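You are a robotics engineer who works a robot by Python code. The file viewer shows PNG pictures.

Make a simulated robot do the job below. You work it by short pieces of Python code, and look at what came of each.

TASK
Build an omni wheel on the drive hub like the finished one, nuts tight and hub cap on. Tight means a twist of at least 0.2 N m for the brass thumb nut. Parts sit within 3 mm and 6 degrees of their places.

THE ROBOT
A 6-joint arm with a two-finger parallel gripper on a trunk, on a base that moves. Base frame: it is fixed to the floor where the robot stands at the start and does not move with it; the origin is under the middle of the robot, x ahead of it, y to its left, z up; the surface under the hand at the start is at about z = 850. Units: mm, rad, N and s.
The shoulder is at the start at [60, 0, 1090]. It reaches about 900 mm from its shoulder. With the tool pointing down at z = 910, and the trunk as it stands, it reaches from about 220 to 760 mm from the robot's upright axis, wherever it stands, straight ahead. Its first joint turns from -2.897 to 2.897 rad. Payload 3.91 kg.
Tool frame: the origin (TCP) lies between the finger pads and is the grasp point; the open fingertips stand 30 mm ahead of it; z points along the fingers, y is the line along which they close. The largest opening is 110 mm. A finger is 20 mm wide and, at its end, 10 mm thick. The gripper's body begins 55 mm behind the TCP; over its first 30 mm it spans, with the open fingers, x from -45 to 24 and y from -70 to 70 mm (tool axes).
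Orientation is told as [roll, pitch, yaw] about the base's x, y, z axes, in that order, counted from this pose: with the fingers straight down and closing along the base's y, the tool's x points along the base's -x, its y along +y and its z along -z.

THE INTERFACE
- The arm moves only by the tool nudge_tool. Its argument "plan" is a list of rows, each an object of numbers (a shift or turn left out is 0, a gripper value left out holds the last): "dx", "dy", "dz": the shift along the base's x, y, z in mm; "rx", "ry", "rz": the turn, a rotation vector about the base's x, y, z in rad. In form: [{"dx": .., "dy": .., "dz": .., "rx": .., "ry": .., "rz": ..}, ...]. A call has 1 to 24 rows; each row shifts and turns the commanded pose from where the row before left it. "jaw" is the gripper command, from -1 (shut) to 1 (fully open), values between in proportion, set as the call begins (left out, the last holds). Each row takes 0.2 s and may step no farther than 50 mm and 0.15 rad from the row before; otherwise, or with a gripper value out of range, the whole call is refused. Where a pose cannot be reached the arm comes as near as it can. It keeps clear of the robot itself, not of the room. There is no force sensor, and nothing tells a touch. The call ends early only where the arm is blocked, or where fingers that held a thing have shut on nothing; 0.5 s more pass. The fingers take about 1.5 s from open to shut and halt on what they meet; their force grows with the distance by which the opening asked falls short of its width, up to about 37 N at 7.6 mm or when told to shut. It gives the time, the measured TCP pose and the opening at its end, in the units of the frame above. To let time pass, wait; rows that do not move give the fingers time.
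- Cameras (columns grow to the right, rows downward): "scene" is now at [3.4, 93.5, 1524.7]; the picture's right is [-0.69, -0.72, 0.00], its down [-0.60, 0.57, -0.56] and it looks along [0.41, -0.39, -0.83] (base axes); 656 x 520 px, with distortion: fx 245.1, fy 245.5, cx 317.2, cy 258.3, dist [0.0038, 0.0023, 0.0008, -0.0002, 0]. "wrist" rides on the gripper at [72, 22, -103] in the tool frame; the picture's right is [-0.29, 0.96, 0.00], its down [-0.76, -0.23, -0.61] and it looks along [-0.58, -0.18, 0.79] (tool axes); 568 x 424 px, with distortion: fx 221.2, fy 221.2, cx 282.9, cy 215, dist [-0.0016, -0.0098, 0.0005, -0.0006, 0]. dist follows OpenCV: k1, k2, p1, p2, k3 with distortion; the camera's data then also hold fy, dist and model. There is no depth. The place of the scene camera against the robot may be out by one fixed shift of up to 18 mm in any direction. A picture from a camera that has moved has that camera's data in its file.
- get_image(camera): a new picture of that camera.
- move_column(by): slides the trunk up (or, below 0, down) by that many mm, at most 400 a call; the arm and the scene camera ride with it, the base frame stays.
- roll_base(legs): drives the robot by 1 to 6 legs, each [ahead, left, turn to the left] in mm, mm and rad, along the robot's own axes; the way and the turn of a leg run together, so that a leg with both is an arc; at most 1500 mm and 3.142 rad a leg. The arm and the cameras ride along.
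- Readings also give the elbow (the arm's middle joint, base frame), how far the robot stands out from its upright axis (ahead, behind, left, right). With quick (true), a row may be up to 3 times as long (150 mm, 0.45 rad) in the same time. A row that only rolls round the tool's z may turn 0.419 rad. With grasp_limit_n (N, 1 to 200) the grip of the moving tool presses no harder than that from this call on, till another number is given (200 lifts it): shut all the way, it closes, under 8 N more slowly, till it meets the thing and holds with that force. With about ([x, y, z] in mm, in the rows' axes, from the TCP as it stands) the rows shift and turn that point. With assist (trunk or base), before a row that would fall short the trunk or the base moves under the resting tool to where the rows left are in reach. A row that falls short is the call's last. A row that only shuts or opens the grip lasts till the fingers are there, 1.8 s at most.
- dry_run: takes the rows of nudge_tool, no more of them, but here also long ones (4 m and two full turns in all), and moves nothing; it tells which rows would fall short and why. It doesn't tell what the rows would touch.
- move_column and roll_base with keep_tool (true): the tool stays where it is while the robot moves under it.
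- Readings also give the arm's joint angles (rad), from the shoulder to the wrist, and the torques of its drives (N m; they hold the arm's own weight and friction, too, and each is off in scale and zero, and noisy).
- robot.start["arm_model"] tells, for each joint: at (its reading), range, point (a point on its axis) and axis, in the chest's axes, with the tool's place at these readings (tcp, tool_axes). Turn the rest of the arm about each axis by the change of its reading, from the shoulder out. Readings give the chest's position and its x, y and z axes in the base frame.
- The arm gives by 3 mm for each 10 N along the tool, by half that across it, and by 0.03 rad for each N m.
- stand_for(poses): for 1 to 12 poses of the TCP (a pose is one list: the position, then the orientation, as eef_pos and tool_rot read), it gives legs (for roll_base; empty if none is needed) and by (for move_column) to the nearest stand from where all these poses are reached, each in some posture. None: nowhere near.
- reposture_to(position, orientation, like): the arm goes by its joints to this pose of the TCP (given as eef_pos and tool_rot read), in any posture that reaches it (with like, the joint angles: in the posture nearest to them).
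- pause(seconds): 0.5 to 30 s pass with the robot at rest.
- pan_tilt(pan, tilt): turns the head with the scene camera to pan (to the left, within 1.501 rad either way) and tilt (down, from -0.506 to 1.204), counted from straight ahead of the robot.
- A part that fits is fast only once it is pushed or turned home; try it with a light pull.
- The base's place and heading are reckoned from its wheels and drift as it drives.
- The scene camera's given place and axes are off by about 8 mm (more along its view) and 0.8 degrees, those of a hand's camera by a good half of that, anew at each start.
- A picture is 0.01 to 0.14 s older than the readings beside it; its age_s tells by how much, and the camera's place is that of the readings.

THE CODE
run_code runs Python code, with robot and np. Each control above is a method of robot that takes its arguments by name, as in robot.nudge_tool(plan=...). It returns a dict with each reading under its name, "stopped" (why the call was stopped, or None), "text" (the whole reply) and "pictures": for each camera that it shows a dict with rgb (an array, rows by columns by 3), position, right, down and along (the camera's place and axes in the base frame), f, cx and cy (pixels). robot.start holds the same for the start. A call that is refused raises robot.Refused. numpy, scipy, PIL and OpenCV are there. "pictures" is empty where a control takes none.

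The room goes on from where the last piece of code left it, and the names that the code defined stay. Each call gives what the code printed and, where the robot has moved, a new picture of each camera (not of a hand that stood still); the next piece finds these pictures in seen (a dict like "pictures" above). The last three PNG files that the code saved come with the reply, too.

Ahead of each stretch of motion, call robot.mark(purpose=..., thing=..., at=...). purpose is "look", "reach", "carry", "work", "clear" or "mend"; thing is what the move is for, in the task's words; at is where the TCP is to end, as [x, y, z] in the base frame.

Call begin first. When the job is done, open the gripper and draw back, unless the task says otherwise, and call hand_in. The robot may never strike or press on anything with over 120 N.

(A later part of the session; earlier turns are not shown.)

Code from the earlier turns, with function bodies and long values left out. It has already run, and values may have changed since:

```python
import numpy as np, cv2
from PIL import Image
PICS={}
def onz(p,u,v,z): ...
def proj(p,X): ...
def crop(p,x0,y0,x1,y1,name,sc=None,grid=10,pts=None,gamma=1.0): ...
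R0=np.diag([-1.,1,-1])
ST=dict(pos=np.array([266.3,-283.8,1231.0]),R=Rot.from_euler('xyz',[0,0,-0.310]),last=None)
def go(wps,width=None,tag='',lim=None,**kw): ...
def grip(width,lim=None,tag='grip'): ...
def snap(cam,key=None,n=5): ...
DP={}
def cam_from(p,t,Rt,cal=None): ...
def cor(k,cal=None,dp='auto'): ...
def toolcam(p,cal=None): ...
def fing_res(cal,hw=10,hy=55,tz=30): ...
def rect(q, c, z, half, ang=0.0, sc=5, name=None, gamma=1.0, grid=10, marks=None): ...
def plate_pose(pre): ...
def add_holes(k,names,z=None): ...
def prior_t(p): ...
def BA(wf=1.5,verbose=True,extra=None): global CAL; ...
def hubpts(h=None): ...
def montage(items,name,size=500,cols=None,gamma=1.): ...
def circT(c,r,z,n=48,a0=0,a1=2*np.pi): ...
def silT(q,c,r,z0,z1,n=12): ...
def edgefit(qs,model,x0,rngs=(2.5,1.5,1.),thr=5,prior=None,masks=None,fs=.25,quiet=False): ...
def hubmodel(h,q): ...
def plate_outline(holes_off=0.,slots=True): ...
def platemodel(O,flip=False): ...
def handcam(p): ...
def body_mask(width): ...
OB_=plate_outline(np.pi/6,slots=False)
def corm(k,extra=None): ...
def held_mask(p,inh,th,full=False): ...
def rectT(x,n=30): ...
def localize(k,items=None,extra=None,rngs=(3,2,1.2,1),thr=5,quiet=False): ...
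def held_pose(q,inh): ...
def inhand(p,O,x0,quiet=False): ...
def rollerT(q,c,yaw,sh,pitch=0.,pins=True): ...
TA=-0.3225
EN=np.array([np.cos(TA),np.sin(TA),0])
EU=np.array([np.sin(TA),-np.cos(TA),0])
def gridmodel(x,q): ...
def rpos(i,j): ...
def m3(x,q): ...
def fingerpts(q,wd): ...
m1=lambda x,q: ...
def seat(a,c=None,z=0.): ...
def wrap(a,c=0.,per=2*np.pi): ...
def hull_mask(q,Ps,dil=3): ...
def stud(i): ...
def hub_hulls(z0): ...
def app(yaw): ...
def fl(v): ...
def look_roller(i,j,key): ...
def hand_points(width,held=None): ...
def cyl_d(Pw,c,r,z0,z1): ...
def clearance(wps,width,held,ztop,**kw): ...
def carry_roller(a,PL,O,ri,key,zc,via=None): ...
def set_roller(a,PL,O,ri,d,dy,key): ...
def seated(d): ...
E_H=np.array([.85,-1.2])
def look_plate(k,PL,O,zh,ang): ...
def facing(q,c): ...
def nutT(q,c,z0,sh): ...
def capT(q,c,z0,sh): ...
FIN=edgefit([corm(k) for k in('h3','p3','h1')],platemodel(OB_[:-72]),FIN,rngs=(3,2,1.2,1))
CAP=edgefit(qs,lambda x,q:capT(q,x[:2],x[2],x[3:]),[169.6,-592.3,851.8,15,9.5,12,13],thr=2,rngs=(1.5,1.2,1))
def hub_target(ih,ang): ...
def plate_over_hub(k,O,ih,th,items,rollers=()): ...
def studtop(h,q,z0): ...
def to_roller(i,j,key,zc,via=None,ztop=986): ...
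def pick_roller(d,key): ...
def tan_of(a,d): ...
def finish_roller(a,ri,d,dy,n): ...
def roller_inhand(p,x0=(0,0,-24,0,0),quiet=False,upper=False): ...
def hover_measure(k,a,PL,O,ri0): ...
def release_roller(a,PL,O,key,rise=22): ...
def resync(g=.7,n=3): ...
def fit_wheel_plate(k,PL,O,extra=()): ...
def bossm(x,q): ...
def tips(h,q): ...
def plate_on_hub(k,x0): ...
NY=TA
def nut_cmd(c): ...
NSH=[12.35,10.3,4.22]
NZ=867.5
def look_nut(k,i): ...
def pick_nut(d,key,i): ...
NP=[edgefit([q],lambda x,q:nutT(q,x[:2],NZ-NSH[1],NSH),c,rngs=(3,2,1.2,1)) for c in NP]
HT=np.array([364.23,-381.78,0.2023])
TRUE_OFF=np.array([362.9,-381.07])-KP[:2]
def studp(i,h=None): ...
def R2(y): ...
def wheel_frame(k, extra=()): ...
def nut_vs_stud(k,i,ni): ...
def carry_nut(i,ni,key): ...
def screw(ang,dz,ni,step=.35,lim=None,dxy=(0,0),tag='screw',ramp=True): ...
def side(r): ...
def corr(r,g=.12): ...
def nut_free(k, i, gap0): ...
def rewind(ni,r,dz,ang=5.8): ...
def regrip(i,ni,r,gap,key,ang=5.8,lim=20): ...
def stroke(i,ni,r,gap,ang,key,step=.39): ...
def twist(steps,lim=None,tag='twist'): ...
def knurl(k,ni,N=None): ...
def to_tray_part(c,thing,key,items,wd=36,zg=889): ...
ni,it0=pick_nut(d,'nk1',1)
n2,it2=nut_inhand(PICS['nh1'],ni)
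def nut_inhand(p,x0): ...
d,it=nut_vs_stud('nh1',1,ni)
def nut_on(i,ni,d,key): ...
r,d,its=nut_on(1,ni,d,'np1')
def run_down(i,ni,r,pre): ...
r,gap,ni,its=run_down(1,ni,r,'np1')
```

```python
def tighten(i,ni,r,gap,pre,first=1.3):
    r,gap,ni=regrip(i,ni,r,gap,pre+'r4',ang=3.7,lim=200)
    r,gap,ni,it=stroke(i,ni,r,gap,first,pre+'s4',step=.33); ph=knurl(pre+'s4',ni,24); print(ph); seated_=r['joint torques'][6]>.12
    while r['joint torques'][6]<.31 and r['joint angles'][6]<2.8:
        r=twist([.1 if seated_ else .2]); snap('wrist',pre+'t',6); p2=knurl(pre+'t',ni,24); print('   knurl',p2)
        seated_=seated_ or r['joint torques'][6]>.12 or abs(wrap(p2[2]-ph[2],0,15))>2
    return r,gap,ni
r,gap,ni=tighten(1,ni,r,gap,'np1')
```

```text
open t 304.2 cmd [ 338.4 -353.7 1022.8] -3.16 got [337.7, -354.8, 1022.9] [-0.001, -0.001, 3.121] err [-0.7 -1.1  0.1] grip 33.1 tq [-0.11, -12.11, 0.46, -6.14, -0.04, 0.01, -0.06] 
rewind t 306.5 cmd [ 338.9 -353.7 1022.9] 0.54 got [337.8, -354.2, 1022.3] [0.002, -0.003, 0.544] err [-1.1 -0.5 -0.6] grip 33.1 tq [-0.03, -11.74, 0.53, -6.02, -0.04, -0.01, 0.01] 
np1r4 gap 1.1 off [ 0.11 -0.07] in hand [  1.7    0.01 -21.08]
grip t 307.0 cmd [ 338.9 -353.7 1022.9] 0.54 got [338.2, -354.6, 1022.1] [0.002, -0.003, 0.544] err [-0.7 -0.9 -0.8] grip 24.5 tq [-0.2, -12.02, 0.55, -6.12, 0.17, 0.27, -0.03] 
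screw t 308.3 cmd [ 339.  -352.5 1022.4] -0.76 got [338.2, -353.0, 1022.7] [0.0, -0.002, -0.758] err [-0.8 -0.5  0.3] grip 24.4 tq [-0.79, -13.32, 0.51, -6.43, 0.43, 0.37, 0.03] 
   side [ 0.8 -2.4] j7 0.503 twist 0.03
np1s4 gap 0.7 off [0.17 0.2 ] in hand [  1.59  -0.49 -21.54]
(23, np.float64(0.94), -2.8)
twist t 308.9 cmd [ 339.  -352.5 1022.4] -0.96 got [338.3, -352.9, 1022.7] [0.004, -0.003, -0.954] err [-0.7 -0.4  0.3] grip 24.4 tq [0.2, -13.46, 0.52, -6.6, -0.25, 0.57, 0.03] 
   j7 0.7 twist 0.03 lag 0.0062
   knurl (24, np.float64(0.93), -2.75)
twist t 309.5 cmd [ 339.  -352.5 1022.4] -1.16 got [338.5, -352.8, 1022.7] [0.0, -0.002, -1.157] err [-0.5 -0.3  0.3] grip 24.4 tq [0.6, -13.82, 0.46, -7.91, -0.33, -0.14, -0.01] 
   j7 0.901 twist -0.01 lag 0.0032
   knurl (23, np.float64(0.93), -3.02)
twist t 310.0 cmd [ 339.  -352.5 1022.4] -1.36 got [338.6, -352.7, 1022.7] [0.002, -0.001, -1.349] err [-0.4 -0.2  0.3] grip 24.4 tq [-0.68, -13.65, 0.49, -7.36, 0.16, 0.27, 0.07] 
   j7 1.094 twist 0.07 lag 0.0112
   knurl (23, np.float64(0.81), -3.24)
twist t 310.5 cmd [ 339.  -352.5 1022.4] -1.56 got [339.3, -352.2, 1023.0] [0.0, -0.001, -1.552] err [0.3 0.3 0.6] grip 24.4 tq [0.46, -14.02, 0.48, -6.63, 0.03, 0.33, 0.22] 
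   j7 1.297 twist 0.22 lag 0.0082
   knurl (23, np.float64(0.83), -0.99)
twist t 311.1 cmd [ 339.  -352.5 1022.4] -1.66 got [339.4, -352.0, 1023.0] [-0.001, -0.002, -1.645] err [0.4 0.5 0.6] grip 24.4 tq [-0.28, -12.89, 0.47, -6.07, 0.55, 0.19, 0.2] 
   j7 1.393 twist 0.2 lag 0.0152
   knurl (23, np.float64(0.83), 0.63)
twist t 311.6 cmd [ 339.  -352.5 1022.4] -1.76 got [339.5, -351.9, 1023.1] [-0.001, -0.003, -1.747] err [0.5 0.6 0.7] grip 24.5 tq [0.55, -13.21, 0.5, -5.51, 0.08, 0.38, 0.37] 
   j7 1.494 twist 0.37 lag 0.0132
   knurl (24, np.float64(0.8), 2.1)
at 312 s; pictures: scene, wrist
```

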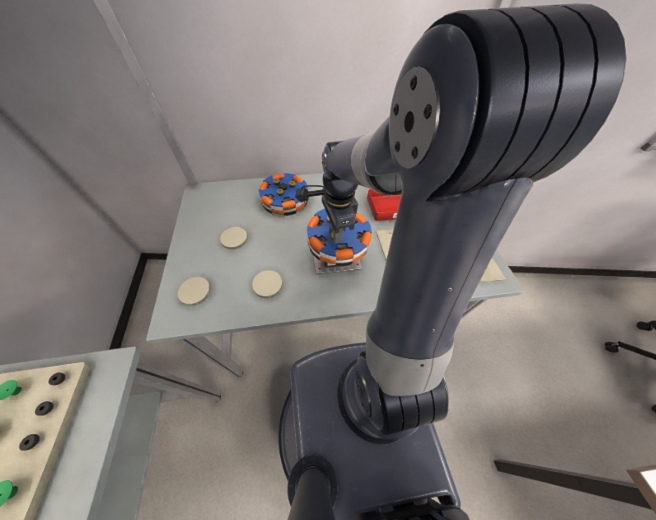

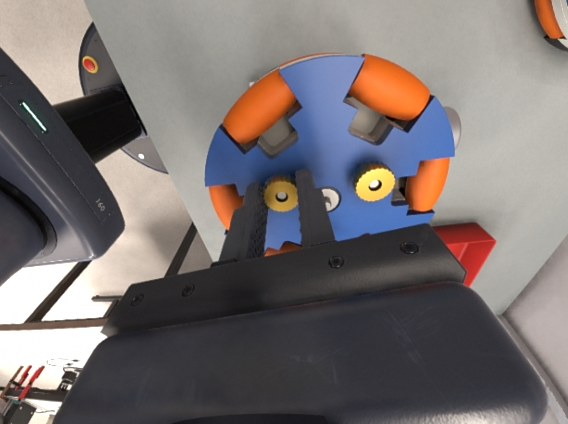

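```python
r=twist([.1]); snap('wrist','np1t',6); print(knurl('np1t',ni,24))
assert r['joint torques'][6]>.25
NUTS_ON=[0,1]
to_tray_part(NP[2]-[1.2,.6],"brass thumb nut",'n2',NP[2:])
d=look_nut('n2',2); assert np.linalg.norm(d[:2])<4
ni,it0=pick_nut(d+[.6,0,0],'nk2',2); assert 23.5<ST['last']['grip_width']<26
d,it=carry_nut(2,ni,'nh2'); n2,it2=nut_inhand(PICS['nh2'],ni); montage([it0,it,it2],'a',400,cols=3); print(ni)
```

```text
twist t 312.1 cmd [ 339.  -352.5 1022.4] -1.86 got [339.5, -352.0, 1023.1] [0.004, -0.002, -1.841] err [0.5 0.5 0.7] grip 24.5 tq [0.82, -13.0, 0.57, -5.41, 0.16, 0.47, 0.45] 
   j7 1.588 twist 0.45 lag 0.0192
(24, np.float64(0.88), 4.08)
open t 312.7 cmd [ 339.  -352.5 1022.4] -1.86 got [339.4, -351.9, 1023.6] [0.0, -0.002, -1.852] err [0.4 0.6 1.2] grip 36.5 tq [-0.2, -12.26, 0.5, -6.34, -0.02, 0.07, 0.01] 
rows 21 stud clr 0.0 wheel clr [ -7   8  25  24  24  23  23  27  47  72  98 127 144 166 193 219 245 269 285 287 287]
over part t 317.9 cmd [ 117.7 -771.3  915. ] -0.322 got [114.1, -771.6, 915.9] [0.002, -0.002, -0.316] err [-3.6 -0.3  0.9] grip 36.5 tq [-0.36, -20.43, 0.45, -5.79, -0.02, 0.1, 0.02] 
loc n2 t [ 116.   -771.63  914.39] [ 0.0004  0.001  -0.3185] t-cmd [-1.66 -0.35 -0.61] dp [ 1.0857 -0.6247 -1.5508 -0.0003 -0.001  -0.0005] n 105 med 0.13
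nut [ 120.03 -777.42] d [  3.43  -4.94 -25.19]
Traceback (most recent call last):
  File "code89", line 6, in <module>
    d=look_nut('n2',2); assert np.linalg.norm(d[:2])<4
                               ^^^^^^^^^^^^^^^^^^^^^^^
AssertionError
at 318 s; pictures: scene, wrist
```

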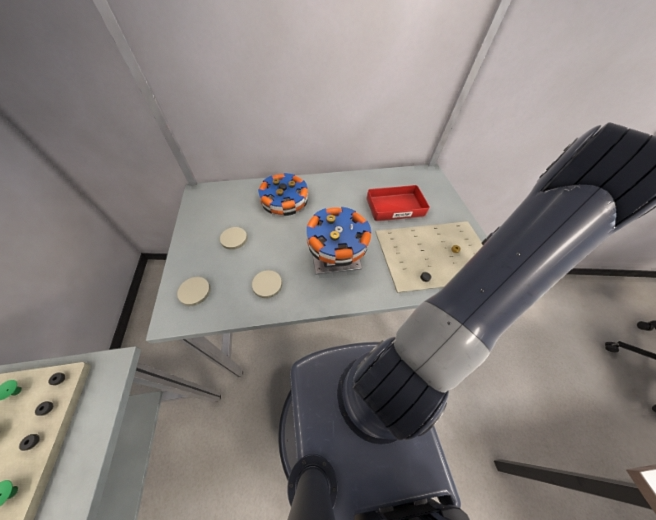

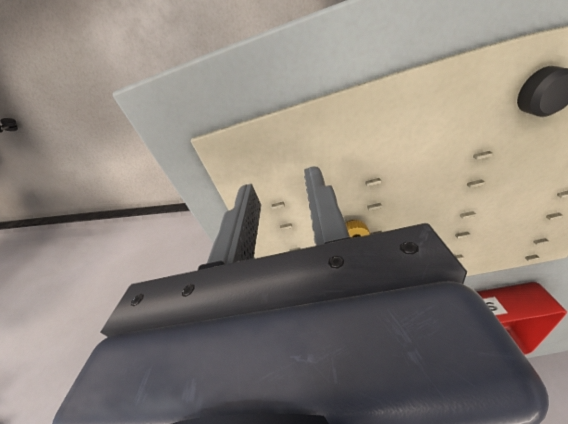

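```python
sN=snap('scene','sN',8)
ims=[PICS[k]['rgb'] for k in('nk0','n1','nk1','n2')]
Image.fromarray(np.vstack([np.hstack(ims[:2]),np.hstack(ims[2:])])).save('a.png')
crop(sN,400,215,500,295,'b'); crop(PICS['n2'],325,195,400,250,'c')
print(onz(cor('n2'),357,235.5,867.5))
```

```text
[ 206.39282906 -749.11945449  867.5       ]
at 318 s; pictures: a.png, b.png, c.png
```

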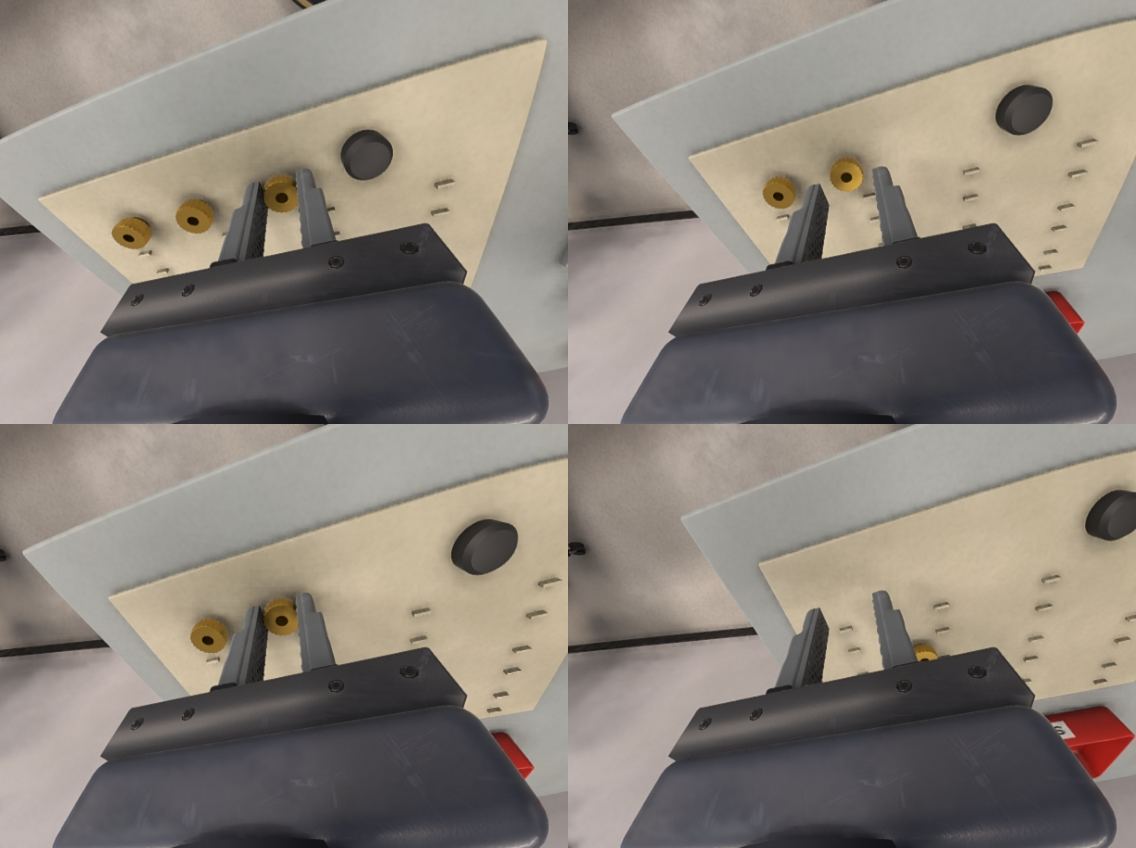

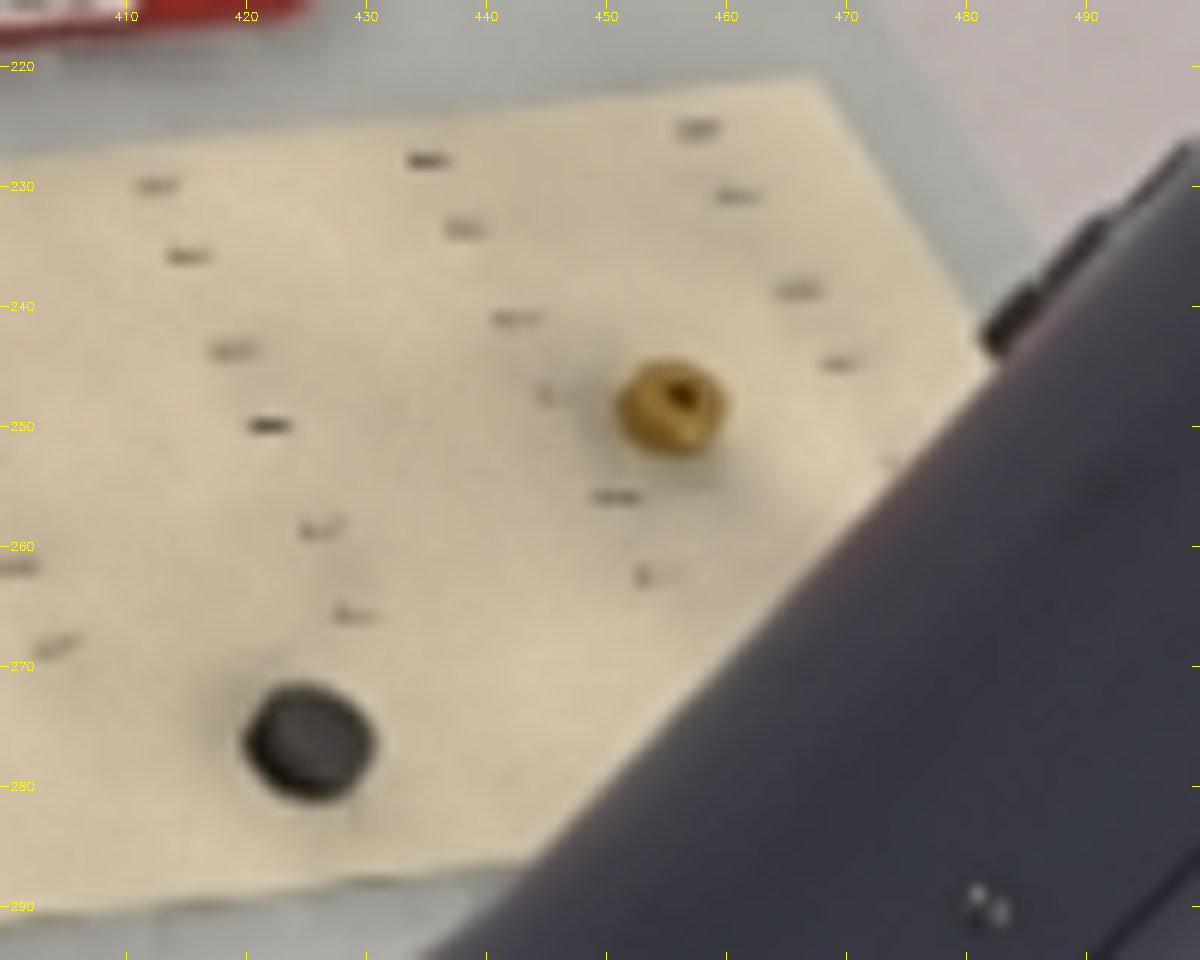

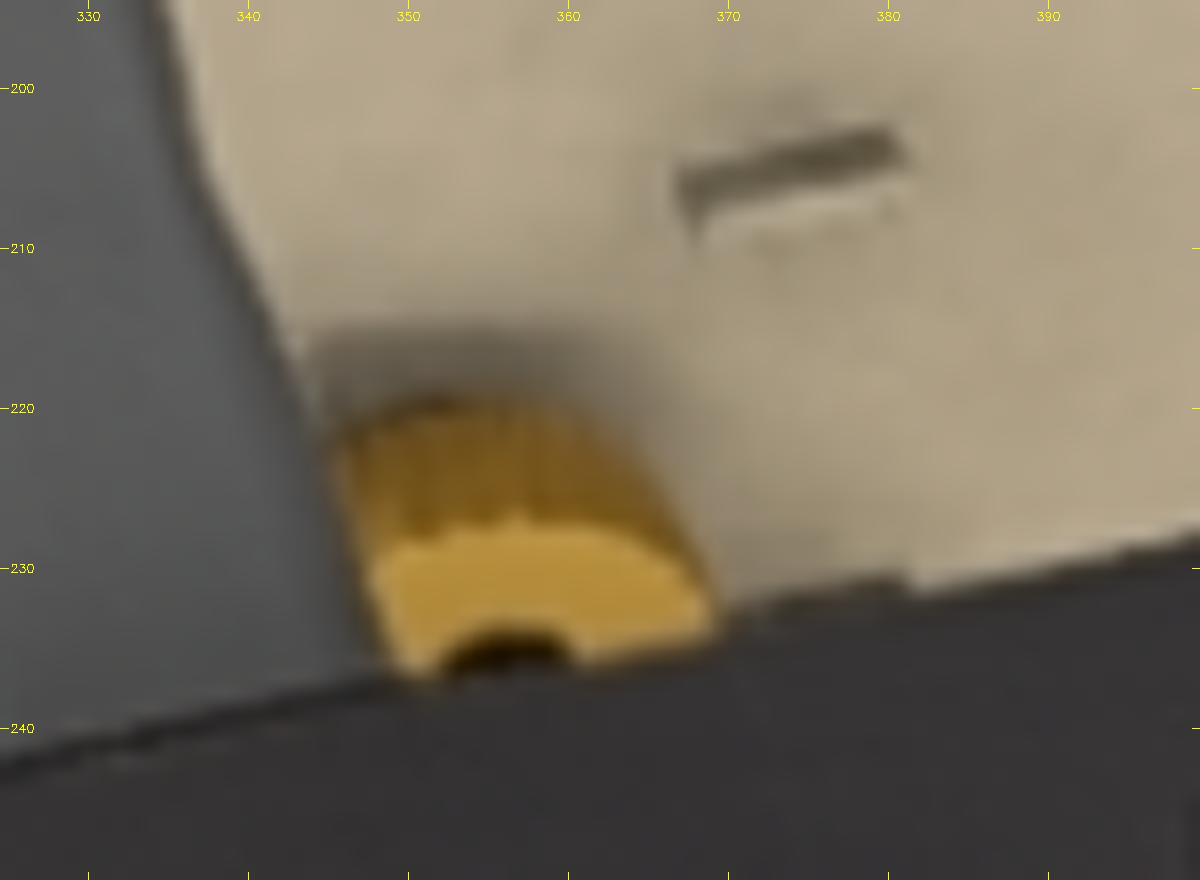

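```python
old=NP[2].copy(); NP[2]=np.array([207.2,-749.3]); ks=list(PICS)
for k in ks[ks.index('nk1'):]:
    if PICS[k]['rgb'].shape[0]!=424: continue
    q=corm(k); o=[]
    for c in(old,NP[2]):
        uv=proj(q,[np.r_[c,862]])[0]; vis=2<uv[0]<565 and 2<uv[1]<420 and not q['mask'][int(uv[1]),int(uv[0])]
        o.append(q['rgb'][int(uv[1]),int(uv[0])].tolist() if vis else None)
    if o!=[None,None]: print(k,o)
resync(.5,1); c=NP[2]+[-1.8,.9]
robot.mark(purpose="reach",thing="brass thumb nut",at=fl([c[0],c[1],891.5]))
go([((c[0],c[1],915),NY)],tag='over nut',vend=12); snap('wrist','n2b',8); q=cor('n2b')
localize('n2b',['tray'],capT(q,CAP[:2],CAP[2],CAP[3:]),rngs=(5,3,2,1.2,1),thr=3)
d=look_nut('n2b',2); q=cor('n2b')
crop(q,220,120,370,250,'a',pts=proj(q,np.vstack([nutT(q,NP[2],NZ-NSH[1],NSH)[:,:3]]+[rpos(i,j)+[0,0,-7]+EN*14*sg+EU*du for i in(2,3) for j in(0,1) for sg in(-1,1) for du in(-6,6)])))
```

```text
nk1 [[126, 99, 48], None]
nh1 [[208, 192, 164], [199, 184, 156]]
np1 [[188, 173, 147], [175, 172, 164]]
np1b [[212, 196, 168], [196, 92, 40]]
np1r1 [[200, 184, 158], [68, 62, 67]]
np1r2 [[200, 184, 158], [64, 90, 144]]
np1r3 [[203, 187, 160], None]
np1s4 [[116, 86, 28], [210, 194, 166]]
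n2 [[195, 179, 154], None]
over nut t 319.3 cmd [ 205.4 -748.4  915. ] -0.322 got [207.0, -747.6, 916.4] [0.002, 0.0, -0.316] err [1.6 0.8 1.4] grip 36.5 tq [0.27, -21.26, 0.46, -5.81, 0.1, -0.03, -0.08] 
loc n2b t [ 208.31 -747.66  915.03] [ 0.001   0.0009 -0.3169] t-cmd [2.91 0.74 0.03] dp [ 1.5711  0.6244 -0.7769  0.0004 -0.0003  0.0006] n 35 med 0.09
nut [ 207.86 -750.44] d [ -1.04  -1.95 -25.83]
at 319 s; pictures: scene, wrist, a.png
```

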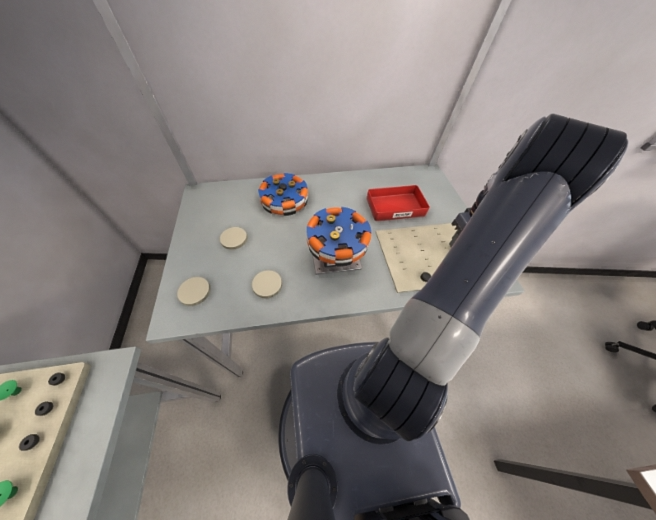

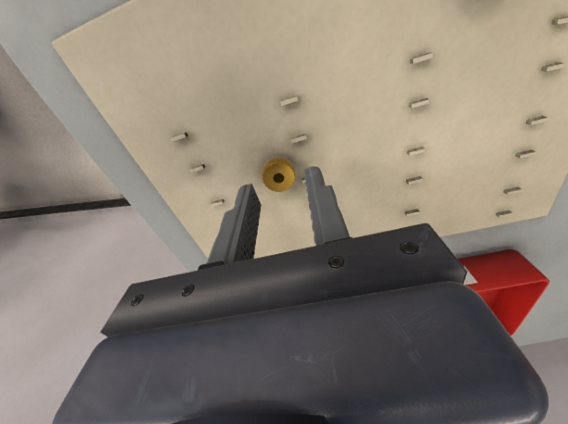

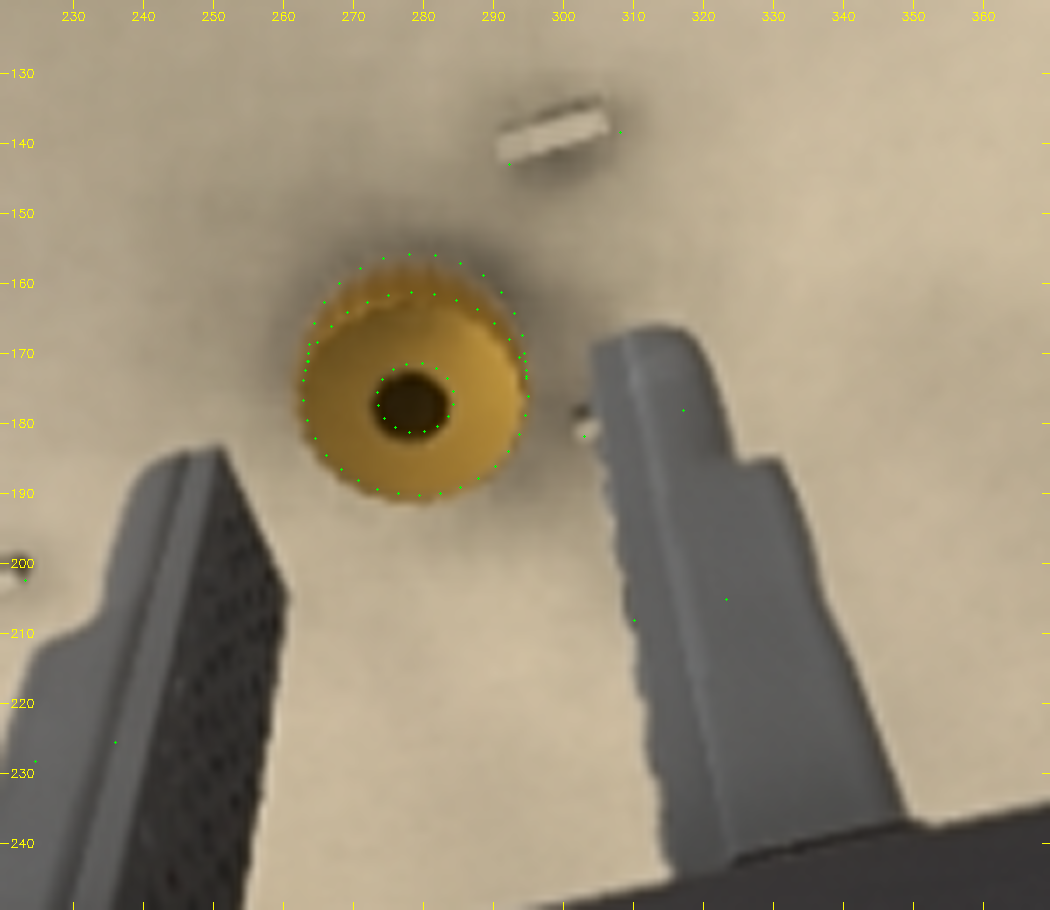

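```python
ni,it0=pick_nut(d+[.3,0,2.6],'nk2',2); assert 23.5<ST['last']['grip_width']<26
print(ni,'z by y',ni[2]+(-.52-ni[1])/.197)
d,it=carry_nut(2,ni,'nh2'); n2,it2=nut_inhand(PICS['nh2'],ni); montage([it0,it,it2],'a',400,cols=3); print(ni)
```

```text
down t 320.4 cmd [ 204.7 -750.2  891.8] -0.322 got [205.6, -750.4, 893.2] [0.002, -0.002, -0.316] err [ 0.9 -0.2  1.4] grip 36.5 tq [0.14, -21.18, 0.45, -5.61, 0.03, 0.01, -0.07] 
grip t 321.2 cmd [ 204.7 -750.2  891.8] -0.322 got [205.8, -750.6, 893.6] [0.0, -0.002, -0.316] err [ 1.1 -0.4  1.8] grip 24.9 tq [-0.37, -20.18, 0.5, -4.56, 0.02, 0.24, 0.01] 
loc nk2 t [ 206.66 -750.01  892.89] [ 0.0001  0.0011 -0.3177] t-cmd [1.93 0.14 1.12] dp [ 0.6809  0.7896 -0.7341  0.0006 -0.0002  0.0001] n 33 med 0.01
fit [ 1.075 -0.533 12.227] n [45] med 0.123
[  1.07476221  -0.53348941 -25.39297678] z by y -25.324502604315985
rows 27 stud clr 10.0 wheel clr [234 233 228 226 226 228 233 240 240 231 219 208 189 166 144 121  97  74  53  36  23  22  22  23  21   9   4]
hover nut t 328.3 cmd [ 352.  -414.5 1045.8] 2.505 got [352.2, -416.0, 1047.5] [0.001, -0.003, 2.508] err [ 0.2 -1.5  1.7] grip 24.9 tq [0.3, -13.81, 0.48, -6.42, 0.05, -0.03, -0.05] 
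[0.086, 0.447, 0.0, 1.593, 0.002, 1.105, -2.902]
nh2 wheel shift [-1.57  2.56  0.37] stud-nut [-1.69  0.66] gap under nut 20.9
fit [ 0.975 -0.575 12.217] n [43] med 0.083
[  1.07476221  -0.53348941 -25.39297678]
at 328 s; pictures: scene, wrist, a.png
```

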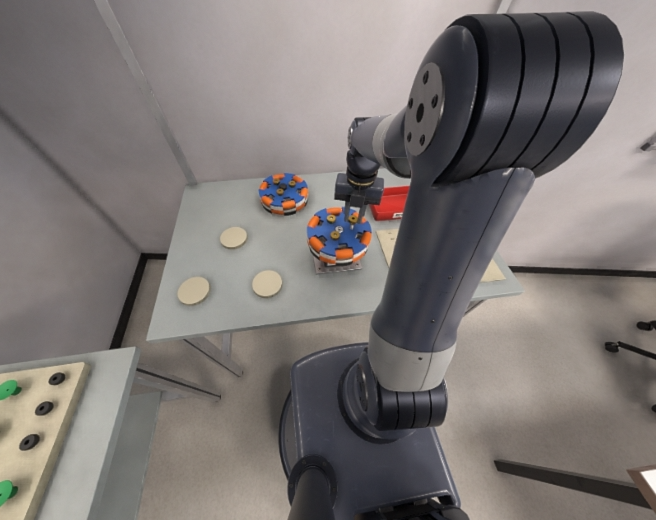

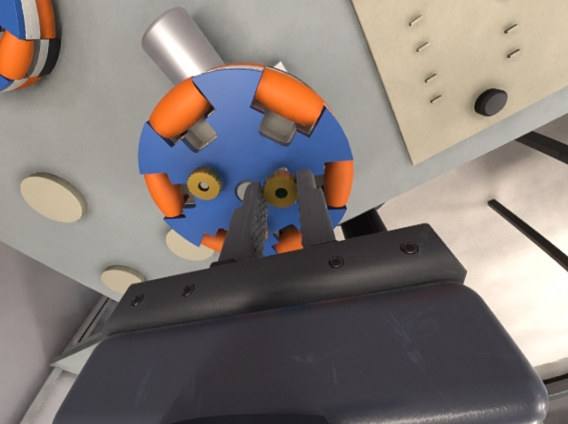

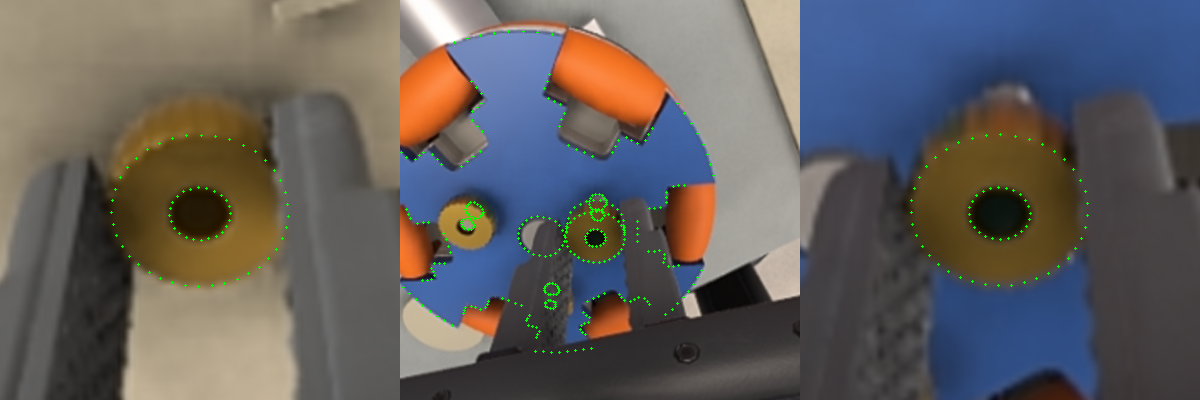

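```python
r,d,its0=nut_on(2,ni,d*[.9,.9,1],'np2')
assert 4.2<-d[2]<6.5
r,gap,ni,its=run_down(2,ni,r,'np2'); montage(its,'a',300,cols=4)
```

```text
on stud t 329.4 cmd [ 350.5 -413.9 1034.4] 2.505 got [352.0, -414.1, 1034.2] [0.001, -0.003, 2.508] err [ 1.5 -0.2 -0.2] grip 24.9 tq [-0.36, -13.97, 0.47, -6.32, 0.0, -0.01, 0.03] 
fit [ 0.877 -0.59  12.464] n [41] med 0.12
np2 wheel shift [-1.28  2.87 -0.78] stud-nut [-0.74 -0.77] gap under nut 8.23
on thread t 330.0 cmd [ 350.1 -414.3 1029.3] 2.505 got [351.6, -414.7, 1031.2] [0.001, -0.003, 2.508] err [ 1.5 -0.4  1.9] grip 24.9 tq [0.96, -11.51, 0.58, -4.31, -0.14, -0.02, -0.07] 
[0.2 1.2]
fit [ 0.853 -0.572 12.495] n [43] med 0.126
np2b wheel shift [-1.61  2.46  0.43] stud-nut [-0.03 -0.5 ] gap under nut 5.3
np2b gap 5.66 off [0.32 0.22] in hand [  0.68  -0.46 -25.04]
screw t 333.2 cmd [ 350.1 -413.9 1027.8] -3.295 got [352.7, -414.2, 1030.2] [-0.001, -0.005, 2.995] err [ 2.6 -0.3  2.4] grip 24.9 tq [0.63, -11.39, 0.58, -4.25, -0.32, 0.09, 0.04] 
   side [0.8 1.3] j7 2.892 twist 0.04
np2s0 gap 4.16 off [0.1  0.21] in hand [  1.05  -0.51 -25.37]
open t 333.8 cmd [ 350.1 -413.9 1027.8] -3.295 got [349.8, -413.7, 1027.5] [-0.001, -0.005, 2.995] err [-0.3  0.2 -0.3] grip 33.1 tq [-0.2, -14.0, 0.46, -6.06, -0.03, -0.05, 0.0] 
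rewind t 337.0 cmd [ 349.8 -413.9 1025.9] 2.505 got [350.2, -414.4, 1026.0] [-0.001, 0.002, 2.51] err [ 0.4 -0.5  0.1] grip 33.1 tq [-0.18, -13.45, 0.62, -5.97, -0.03, -0.05, 0.02] 
np2r1 gap 4.16 off [0.19 0.25] in hand [  0.96  -0.79 -20.79]
grip t 337.6 cmd [ 349.8 -413.9 1025.9] 2.505 got [350.1, -414.0, 1026.4] [0.0, 0.001, 2.51] err [ 0.3 -0.1  0.5] grip 24.8 tq [1.07, -12.64, 0.5, -6.63, -0.26, -0.21, -0.05] 
screw t 340.8 cmd [ 349.8 -413.4 1024.4] -3.295 got [351.6, -414.6, 1024.6] [0.0, -0.003, 2.991] err [ 1.8 -1.2  0.2] grip 24.8 tq [-0.61, -13.53, 0.46, -5.06, 0.38, 0.21, 0.02] 
   side [ 0.  -1.9] j7 2.899 twist 0.02
np2s1 gap 2.95 off [0.12 0.26] in hand [  0.63  -0.51 -21.25]
open t 341.7 cmd [ 349.8 -413.4 1024.4] -3.295 got [351.3, -413.5, 1022.9] [0.0, -0.005, 2.991] err [ 1.5 -0.1 -1.5] grip 33.0 tq [0.09, -13.52, 0.51, -6.52, 0.01, 0.05, -0.05] 
rewind t 345.0 cmd [ 349.7 -413.7 1025.8] 2.505 got [351.8, -412.8, 1027.2] [0.004, -0.002, 2.509] err [2.1 0.9 1.4] grip 33.0 tq [-0.35, -13.14, 0.51, -6.47, -0.03, 0.09, 0.03] 
np2r2 gap 3.16 off [0.37 0.21] in hand [ -0.05  -0.32 -23.51]
grip t 345.5 cmd [ 349.7 -413.7 1025.8] 2.505 got [351.4, -412.8, 1026.8] [0.004, -0.003, 2.509] err [1.7 0.9 1. ] grip 25.4 tq [0.43, -13.56, 0.41, -6.06, -0.15, 0.07, 0.0] 
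screw t 348.8 cmd [ 349.6 -413.9 1024.4] -3.295 got [350.4, -413.6, 1025.5] [0.001, 0.001, 2.99] err [0.8 0.3 1.1] grip 25.4 tq [-0.61, -12.7, 0.43, -6.76, 0.24, -0.26, -0.07] 
   side [-1.7 -0.7] j7 2.901 twist -0.07
np2s2 gap 1.84 off [0.15 0.26] in hand [ -0.23  -0.49 -23.29]
open t 349.3 cmd [ 349.6 -413.9 1024.4] -3.295 got [350.3, -415.5, 1023.9] [0.001, 0.001, 2.988] err [ 0.7 -1.6 -0.5] grip 32.9 tq [-0.08, -13.32, 0.44, -6.43, -0.04, 0.1, -0.06] 
rewind t 352.6 cmd [ 350.  -414.2 1024.2] 2.505 got [350.5, -412.6, 1022.9] [0.005, -0.005, 2.513] err [ 0.5  1.6 -1.3] grip 32.9 tq [-0.41, -13.97, 0.6, -6.46, -0.06, 0.12, -0.02] 
np2r3 gap 2.15 off [0.33 0.21] in hand [ -0.64  -0.22 -21.64]
grip t 353.1 cmd [ 350.  -414.2 1024.2] 2.505 got [351.0, -413.7, 1024.2] [0.005, -0.007, 2.515] err [1.  0.5 0. ] grip 24.9 tq [0.33, -13.3, 0.54, -6.33, -0.06, 0.01, 0.0] 
screw t 356.5 cmd [ 349.7 -414.7 1022.7] -3.295 got [350.9, -414.5, 1023.4] [-0.002, 0.0, 2.988] err [1.2 0.2 0.7] grip 24.9 tq [-0.65, -13.12, 0.57, -5.42, 0.37, 0.29, -0.01] 
   side [ 0.3 -2. ] j7 2.897 twist -0.01
np2s3 gap 0.72 off [0.12 0.26] in hand [ -0.06  -0.5  -21.73]
at 356 s; pictures: scene, wrist, a.png
```

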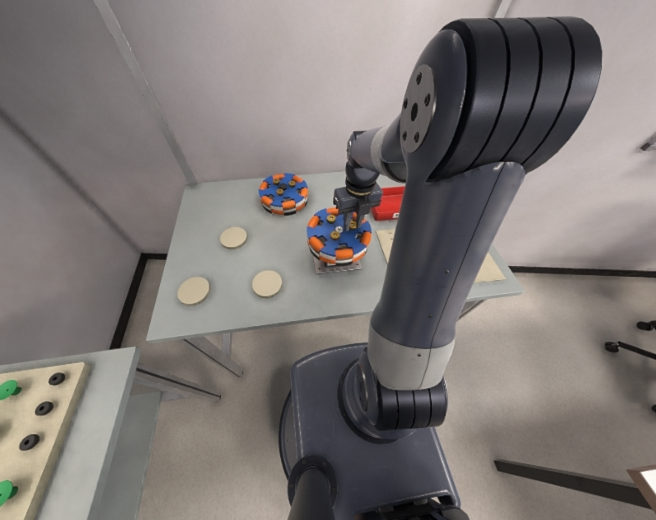

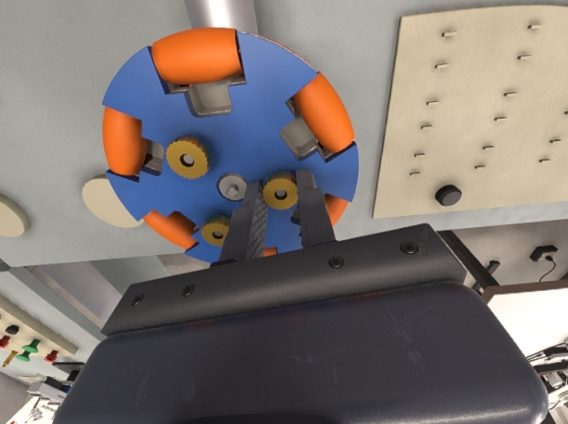

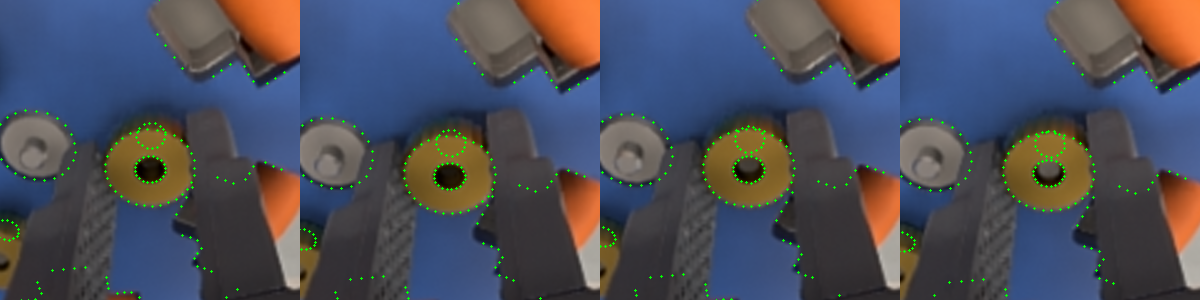

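```python
r,gap,ni=regrip(2,ni,r,gap,'np2r4',ang=4.1,lim=200)
r,gap,ni,it=stroke(2,ni,r,gap,2.1,'np2s4',step=.3); ph=knurl('np2s4',ni,24); print(ph)
while r['joint torques'][6]<.36 and r['joint angles'][6]<2.0:
    r=twist([.13]); snap('wrist','np2t',6); print('   knurl',knurl('np2t',ni,24))
```

```text
open t 357.0 cmd [ 349.7 -414.7 1022.7] -3.295 got [350.1, -412.4, 1022.8] [-0.002, 0.0, 2.988] err [0.4 2.3 0.1] grip 32.7 tq [-0.11, -13.38, 0.42, -6.19, -0.04, 0.03, -0.05] 
rewind t 359.5 cmd [ 350.2 -415.  1023.7] 0.805 got [349.6, -415.4, 1025.4] [0.003, 0.002, 0.812] err [-0.6 -0.4  1.7] grip 32.7 tq [0.27, -13.95, 0.56, -5.88, -0.02, 0.09, -0.01] 
np2r4 gap 1.09 off [0.12 0.21] in hand [  2.67  -1.03 -22.94]
grip t 360.0 cmd [ 350.2 -415.  1023.7] 0.805 got [349.4, -415.8, 1024.9] [0.002, 0.003, 0.803] err [-0.8 -0.8  1.2] grip 25.0 tq [-0.31, -13.39, 0.46, -5.87, 0.17, 0.13, -0.01] 
screw t 362.0 cmd [ 350.8 -411.6 1023. ] -1.295 got [351.1, -412.7, 1024.5] [-0.001, -0.008, -1.293] err [ 0.3 -1.1  1.5] grip 25.0 tq [-1.52, -13.29, 0.56, -4.32, 0.7, 0.71, 0.16] 
   side [ 1.3 -4.3] j7 0.911 twist 0.16
np2s4 gap 0.09 off [0.15 0.22] in hand [  3.03  -0.55 -23.41]
(24, np.float64(0.87), 1.67)
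twist t 362.6 cmd [ 350.8 -411.6 1023. ] -1.425 got [350.8, -411.1, 1023.7] [-0.004, -0.002, -1.425] err [-0.   0.5  0.7] grip 24.6 tq [-0.76, -12.95, 0.6, -5.81, 0.46, 0.15, -0.03] 
   j7 1.042 twist -0.03 lag -0.0002
   knurl (25, np.float64(0.3), -4.79)
twist t 363.1 cmd [ 350.8 -411.6 1023. ] -1.555 got [350.9, -410.3, 1023.5] [-0.002, -0.003, -1.545] err [0.1 1.3 0.5] grip 24.6 tq [-0.14, -14.06, 0.57, -5.83, 0.17, 0.42, 0.19] 
   j7 1.162 twist 0.19 lag 0.0098
   knurl (25, np.float64(0.25), -1.19)
twist t 363.6 cmd [ 350.8 -411.6 1023. ] -1.685 got [352.4, -409.1, 1023.1] [0.0, 0.002, -1.677] err [1.6 2.5 0.1] grip 24.5 tq [0.79, -13.17, 0.53, -4.83, -0.08, 0.47, 0.28] 
   j7 1.293 twist 0.28 lag 0.0078
   knurl (25, np.float64(0.29), 0.87)
twist t 364.1 cmd [ 350.8 -411.6 1023. ] -1.815 got [352.8, -409.1, 1023.1] [0.0, 0.001, -1.8] err [2.  2.5 0.1] grip 24.6 tq [0.75, -14.14, 0.52, -4.4, -0.06, 0.98, 0.39] 
   j7 1.415 twist 0.39 lag 0.0148
   knurl (25, np.float64(0.34), 3.12)
at 364 s; pictures: scene, wrist
```

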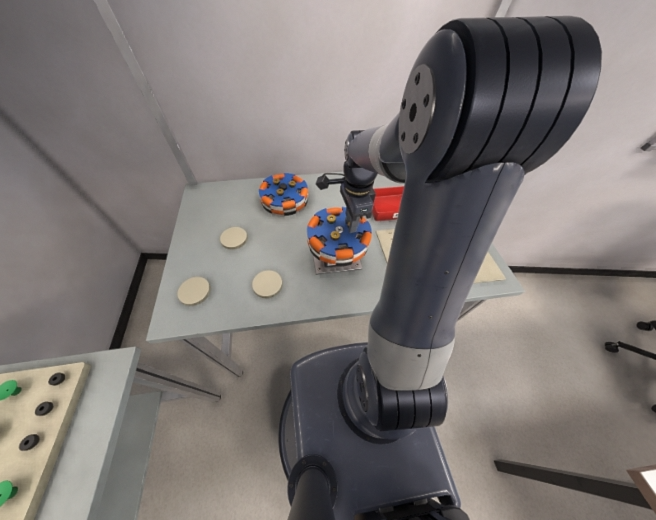

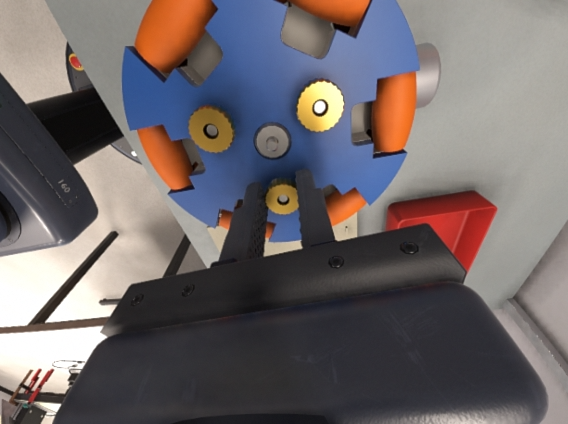

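```python
NUTS_ON=[0,1,2]
def wq(k):
    sh,q,x=wheel_frame(k); q=corm(k); q['position']=q['position']-sh; q['t']=q['t']-sh; return q
qs=[wq(k) for k in('w35','ns0','np1b','np1s3','np2s3','np2t')]
def pinm(x,q): return np.vstack([circT(x[:2],x[2],x[3],36),circT(x[:2],x[4],x[5],16),silT(q,x[:2],x[6],x[3]+1,x[5]-1.5,4)])
PIN=edgefit(qs,pinm,[364.25,-381.8,10.5,985.3,3,992,4],rngs=(2,1.2,1),thr=3)
its=[(q,pinm(PIN,q)[:,:3],None) for q in qs[:4]]
for k in('w23','w35','h11','w31'):
    q=corm(k); sh=np.zeros(3) if k in DP else np.r_[TRUE_OFF+R2(PICS[k]['cmdR'][2])@E_H,0]
    f=edgefit([q],platemodel(OB_[:-72]),FIN+np.r_[sh,0],rngs=(4,2,1.2,1),prior=[3,3,.5,.003],quiet=True)
    m=lambda v,q:capT(q,f[:2],f[2]+v[0],CAP[3:]); v=edgefit([q],m,[.5],rngs=(2,1.2,1),thr=3); its.append((q,m(v,q)[:,:3],None))
montage(its,'a',300,cols=4,gamma=.7)
```

```text
fit [ 364.467 -381.598   10.475  985.36     2.895  991.747    2.942] n [53, 56, 57, 58, 36, 55] med 0.12
fit [0.429] n [63] med 0.119
fit [0.399] n [64] med 0.12
fit [0.216] n [18] med 0.129
fit [0.466] n [62] med 0.125
at 364 s; pictures: a.png
```

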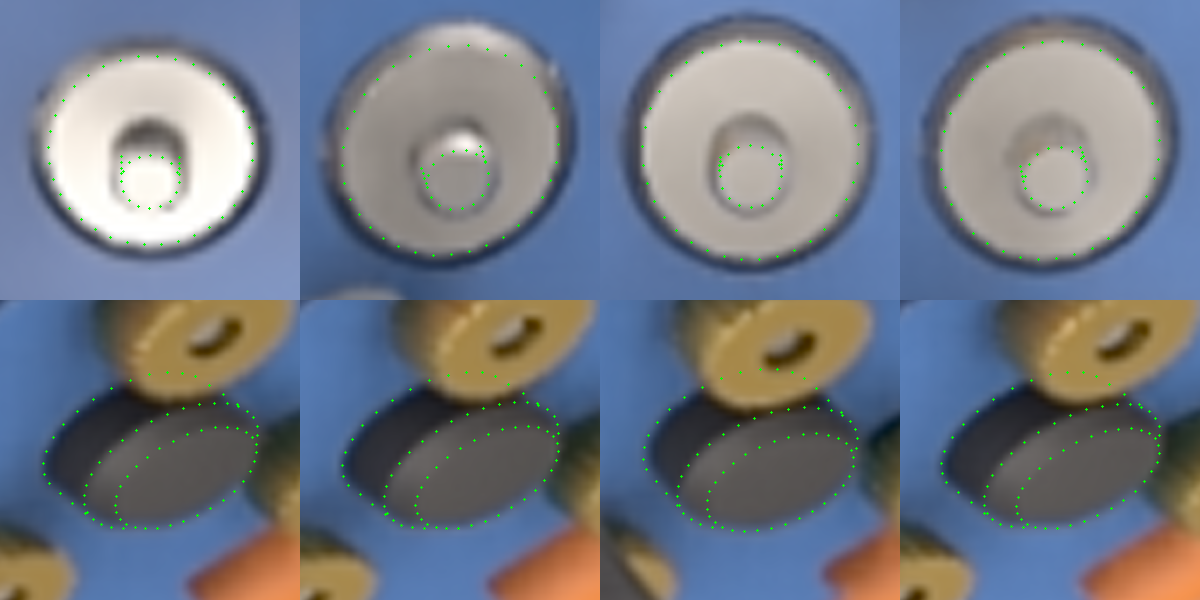

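```python
CY=HT[2]-2*np.pi/3; CI=np.array([-6.0,-.58,-22.5]); CZ=CAP[2]+CAP[6]
p0=ST['pos'].copy(); robot.mark(purpose="clear",thing="brass thumb nut",at=fl([p0[0],p0[1],1050]))
grip(41,tag='open'); resync(.5); p0=ST['pos'].copy(); y0=ST['yaw']
c=CAP[:2]+app(CY)[:2]+[-.8,-1.2]-R2(CY)@[CI[0],0]
robot.mark(purpose="reach",thing="hub cap",at=fl([c[0],c[1],888.5]))
m=.5*(p0[:2]+c); w=[((p0[0],p0[1],1058),y0),((m[0],m[1],1050),CY),((c[0],c[1],985),CY),((c[0],c[1],915),CY)]; kw=dict(blend=[16,60,50],w=.148,vend=12)
cl=clearance(w,41,None,1001,**kw); assert cl[3:].min()>8
go(w,tag='over cap',**kw); snap('wrist','c0',8)
def chocks():
    L=[]
    for i in range(4):
        for j in range(3):
            for sg in(-1,1): L.append(rectT([*(rpos(i,j)+EN*12.6*sg)[:2],858.2,TA,1.4,6],2))
    return np.vstack(L)
q=corm('c0'); x=edgefit([q],lambda x,q:capT(q,x[:2],x[2],CAP[3:]),np.r_[CAP[:2]+app(CY)[:2]+[-1.3,-1.3],CAP[2]],rngs=(5,3,2,1.2,1),thr=2)
Rh=q['Rt']@R0; print('by size',(np.r_[x[:2],x[2]+CAP[6]]-(q['t']+Rh@CI)).round(2))
x=edgefit([q],lambda x,q:capT(q,x[:2],CAP[2],CAP[3:]),x[:2],thr=2)
d=np.r_[x[:2],CZ]-(q['t']+Rh@CI); print('by height',d.round(2))
montage([(q,capT(q,x,CAP[2],CAP[3:])[:,:3],(281,175,50))],'a',600,gamma=.7)
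sN=snap('scene','sN2',8); crop(sN,250,165,380,280,'b')
```

```text
open t 364.6 cmd [ 350.8 -411.6 1023. ] -1.815 got [350.8, -411.1, 1024.4] [0.001, 0.002, -1.809] err [-0.   0.5  1.4] grip 41.3 tq [-0.42, -13.18, 0.51, -6.44, -0.04, 0.13, 0.01] 
rows 12 stud clr 14.0 wheel clr [-6  8 23 21 24 54 89 96 97 94 93 93]
over cap t 368.2 cmd [ 165.  -598.3  915. ] -1.892 got [166.8, -601.4, 916.4] [0.003, 0.002, -1.889] err [ 1.8 -3.1  1.4] grip 41.3 tq [-0.39, -14.9, 0.5, -4.27, 0.0, -0.04, 0.02] 
fit [ 167.018 -592.166  853.015] n [58] med 0.097
by size [ -0.04   4.02 -27.31]
fit [ 166.729 -592.516] n [58] med 0.116
by height [ -0.33   3.67 -28.66]
at 368 s; pictures: scene, wrist, a.png, b.png
```

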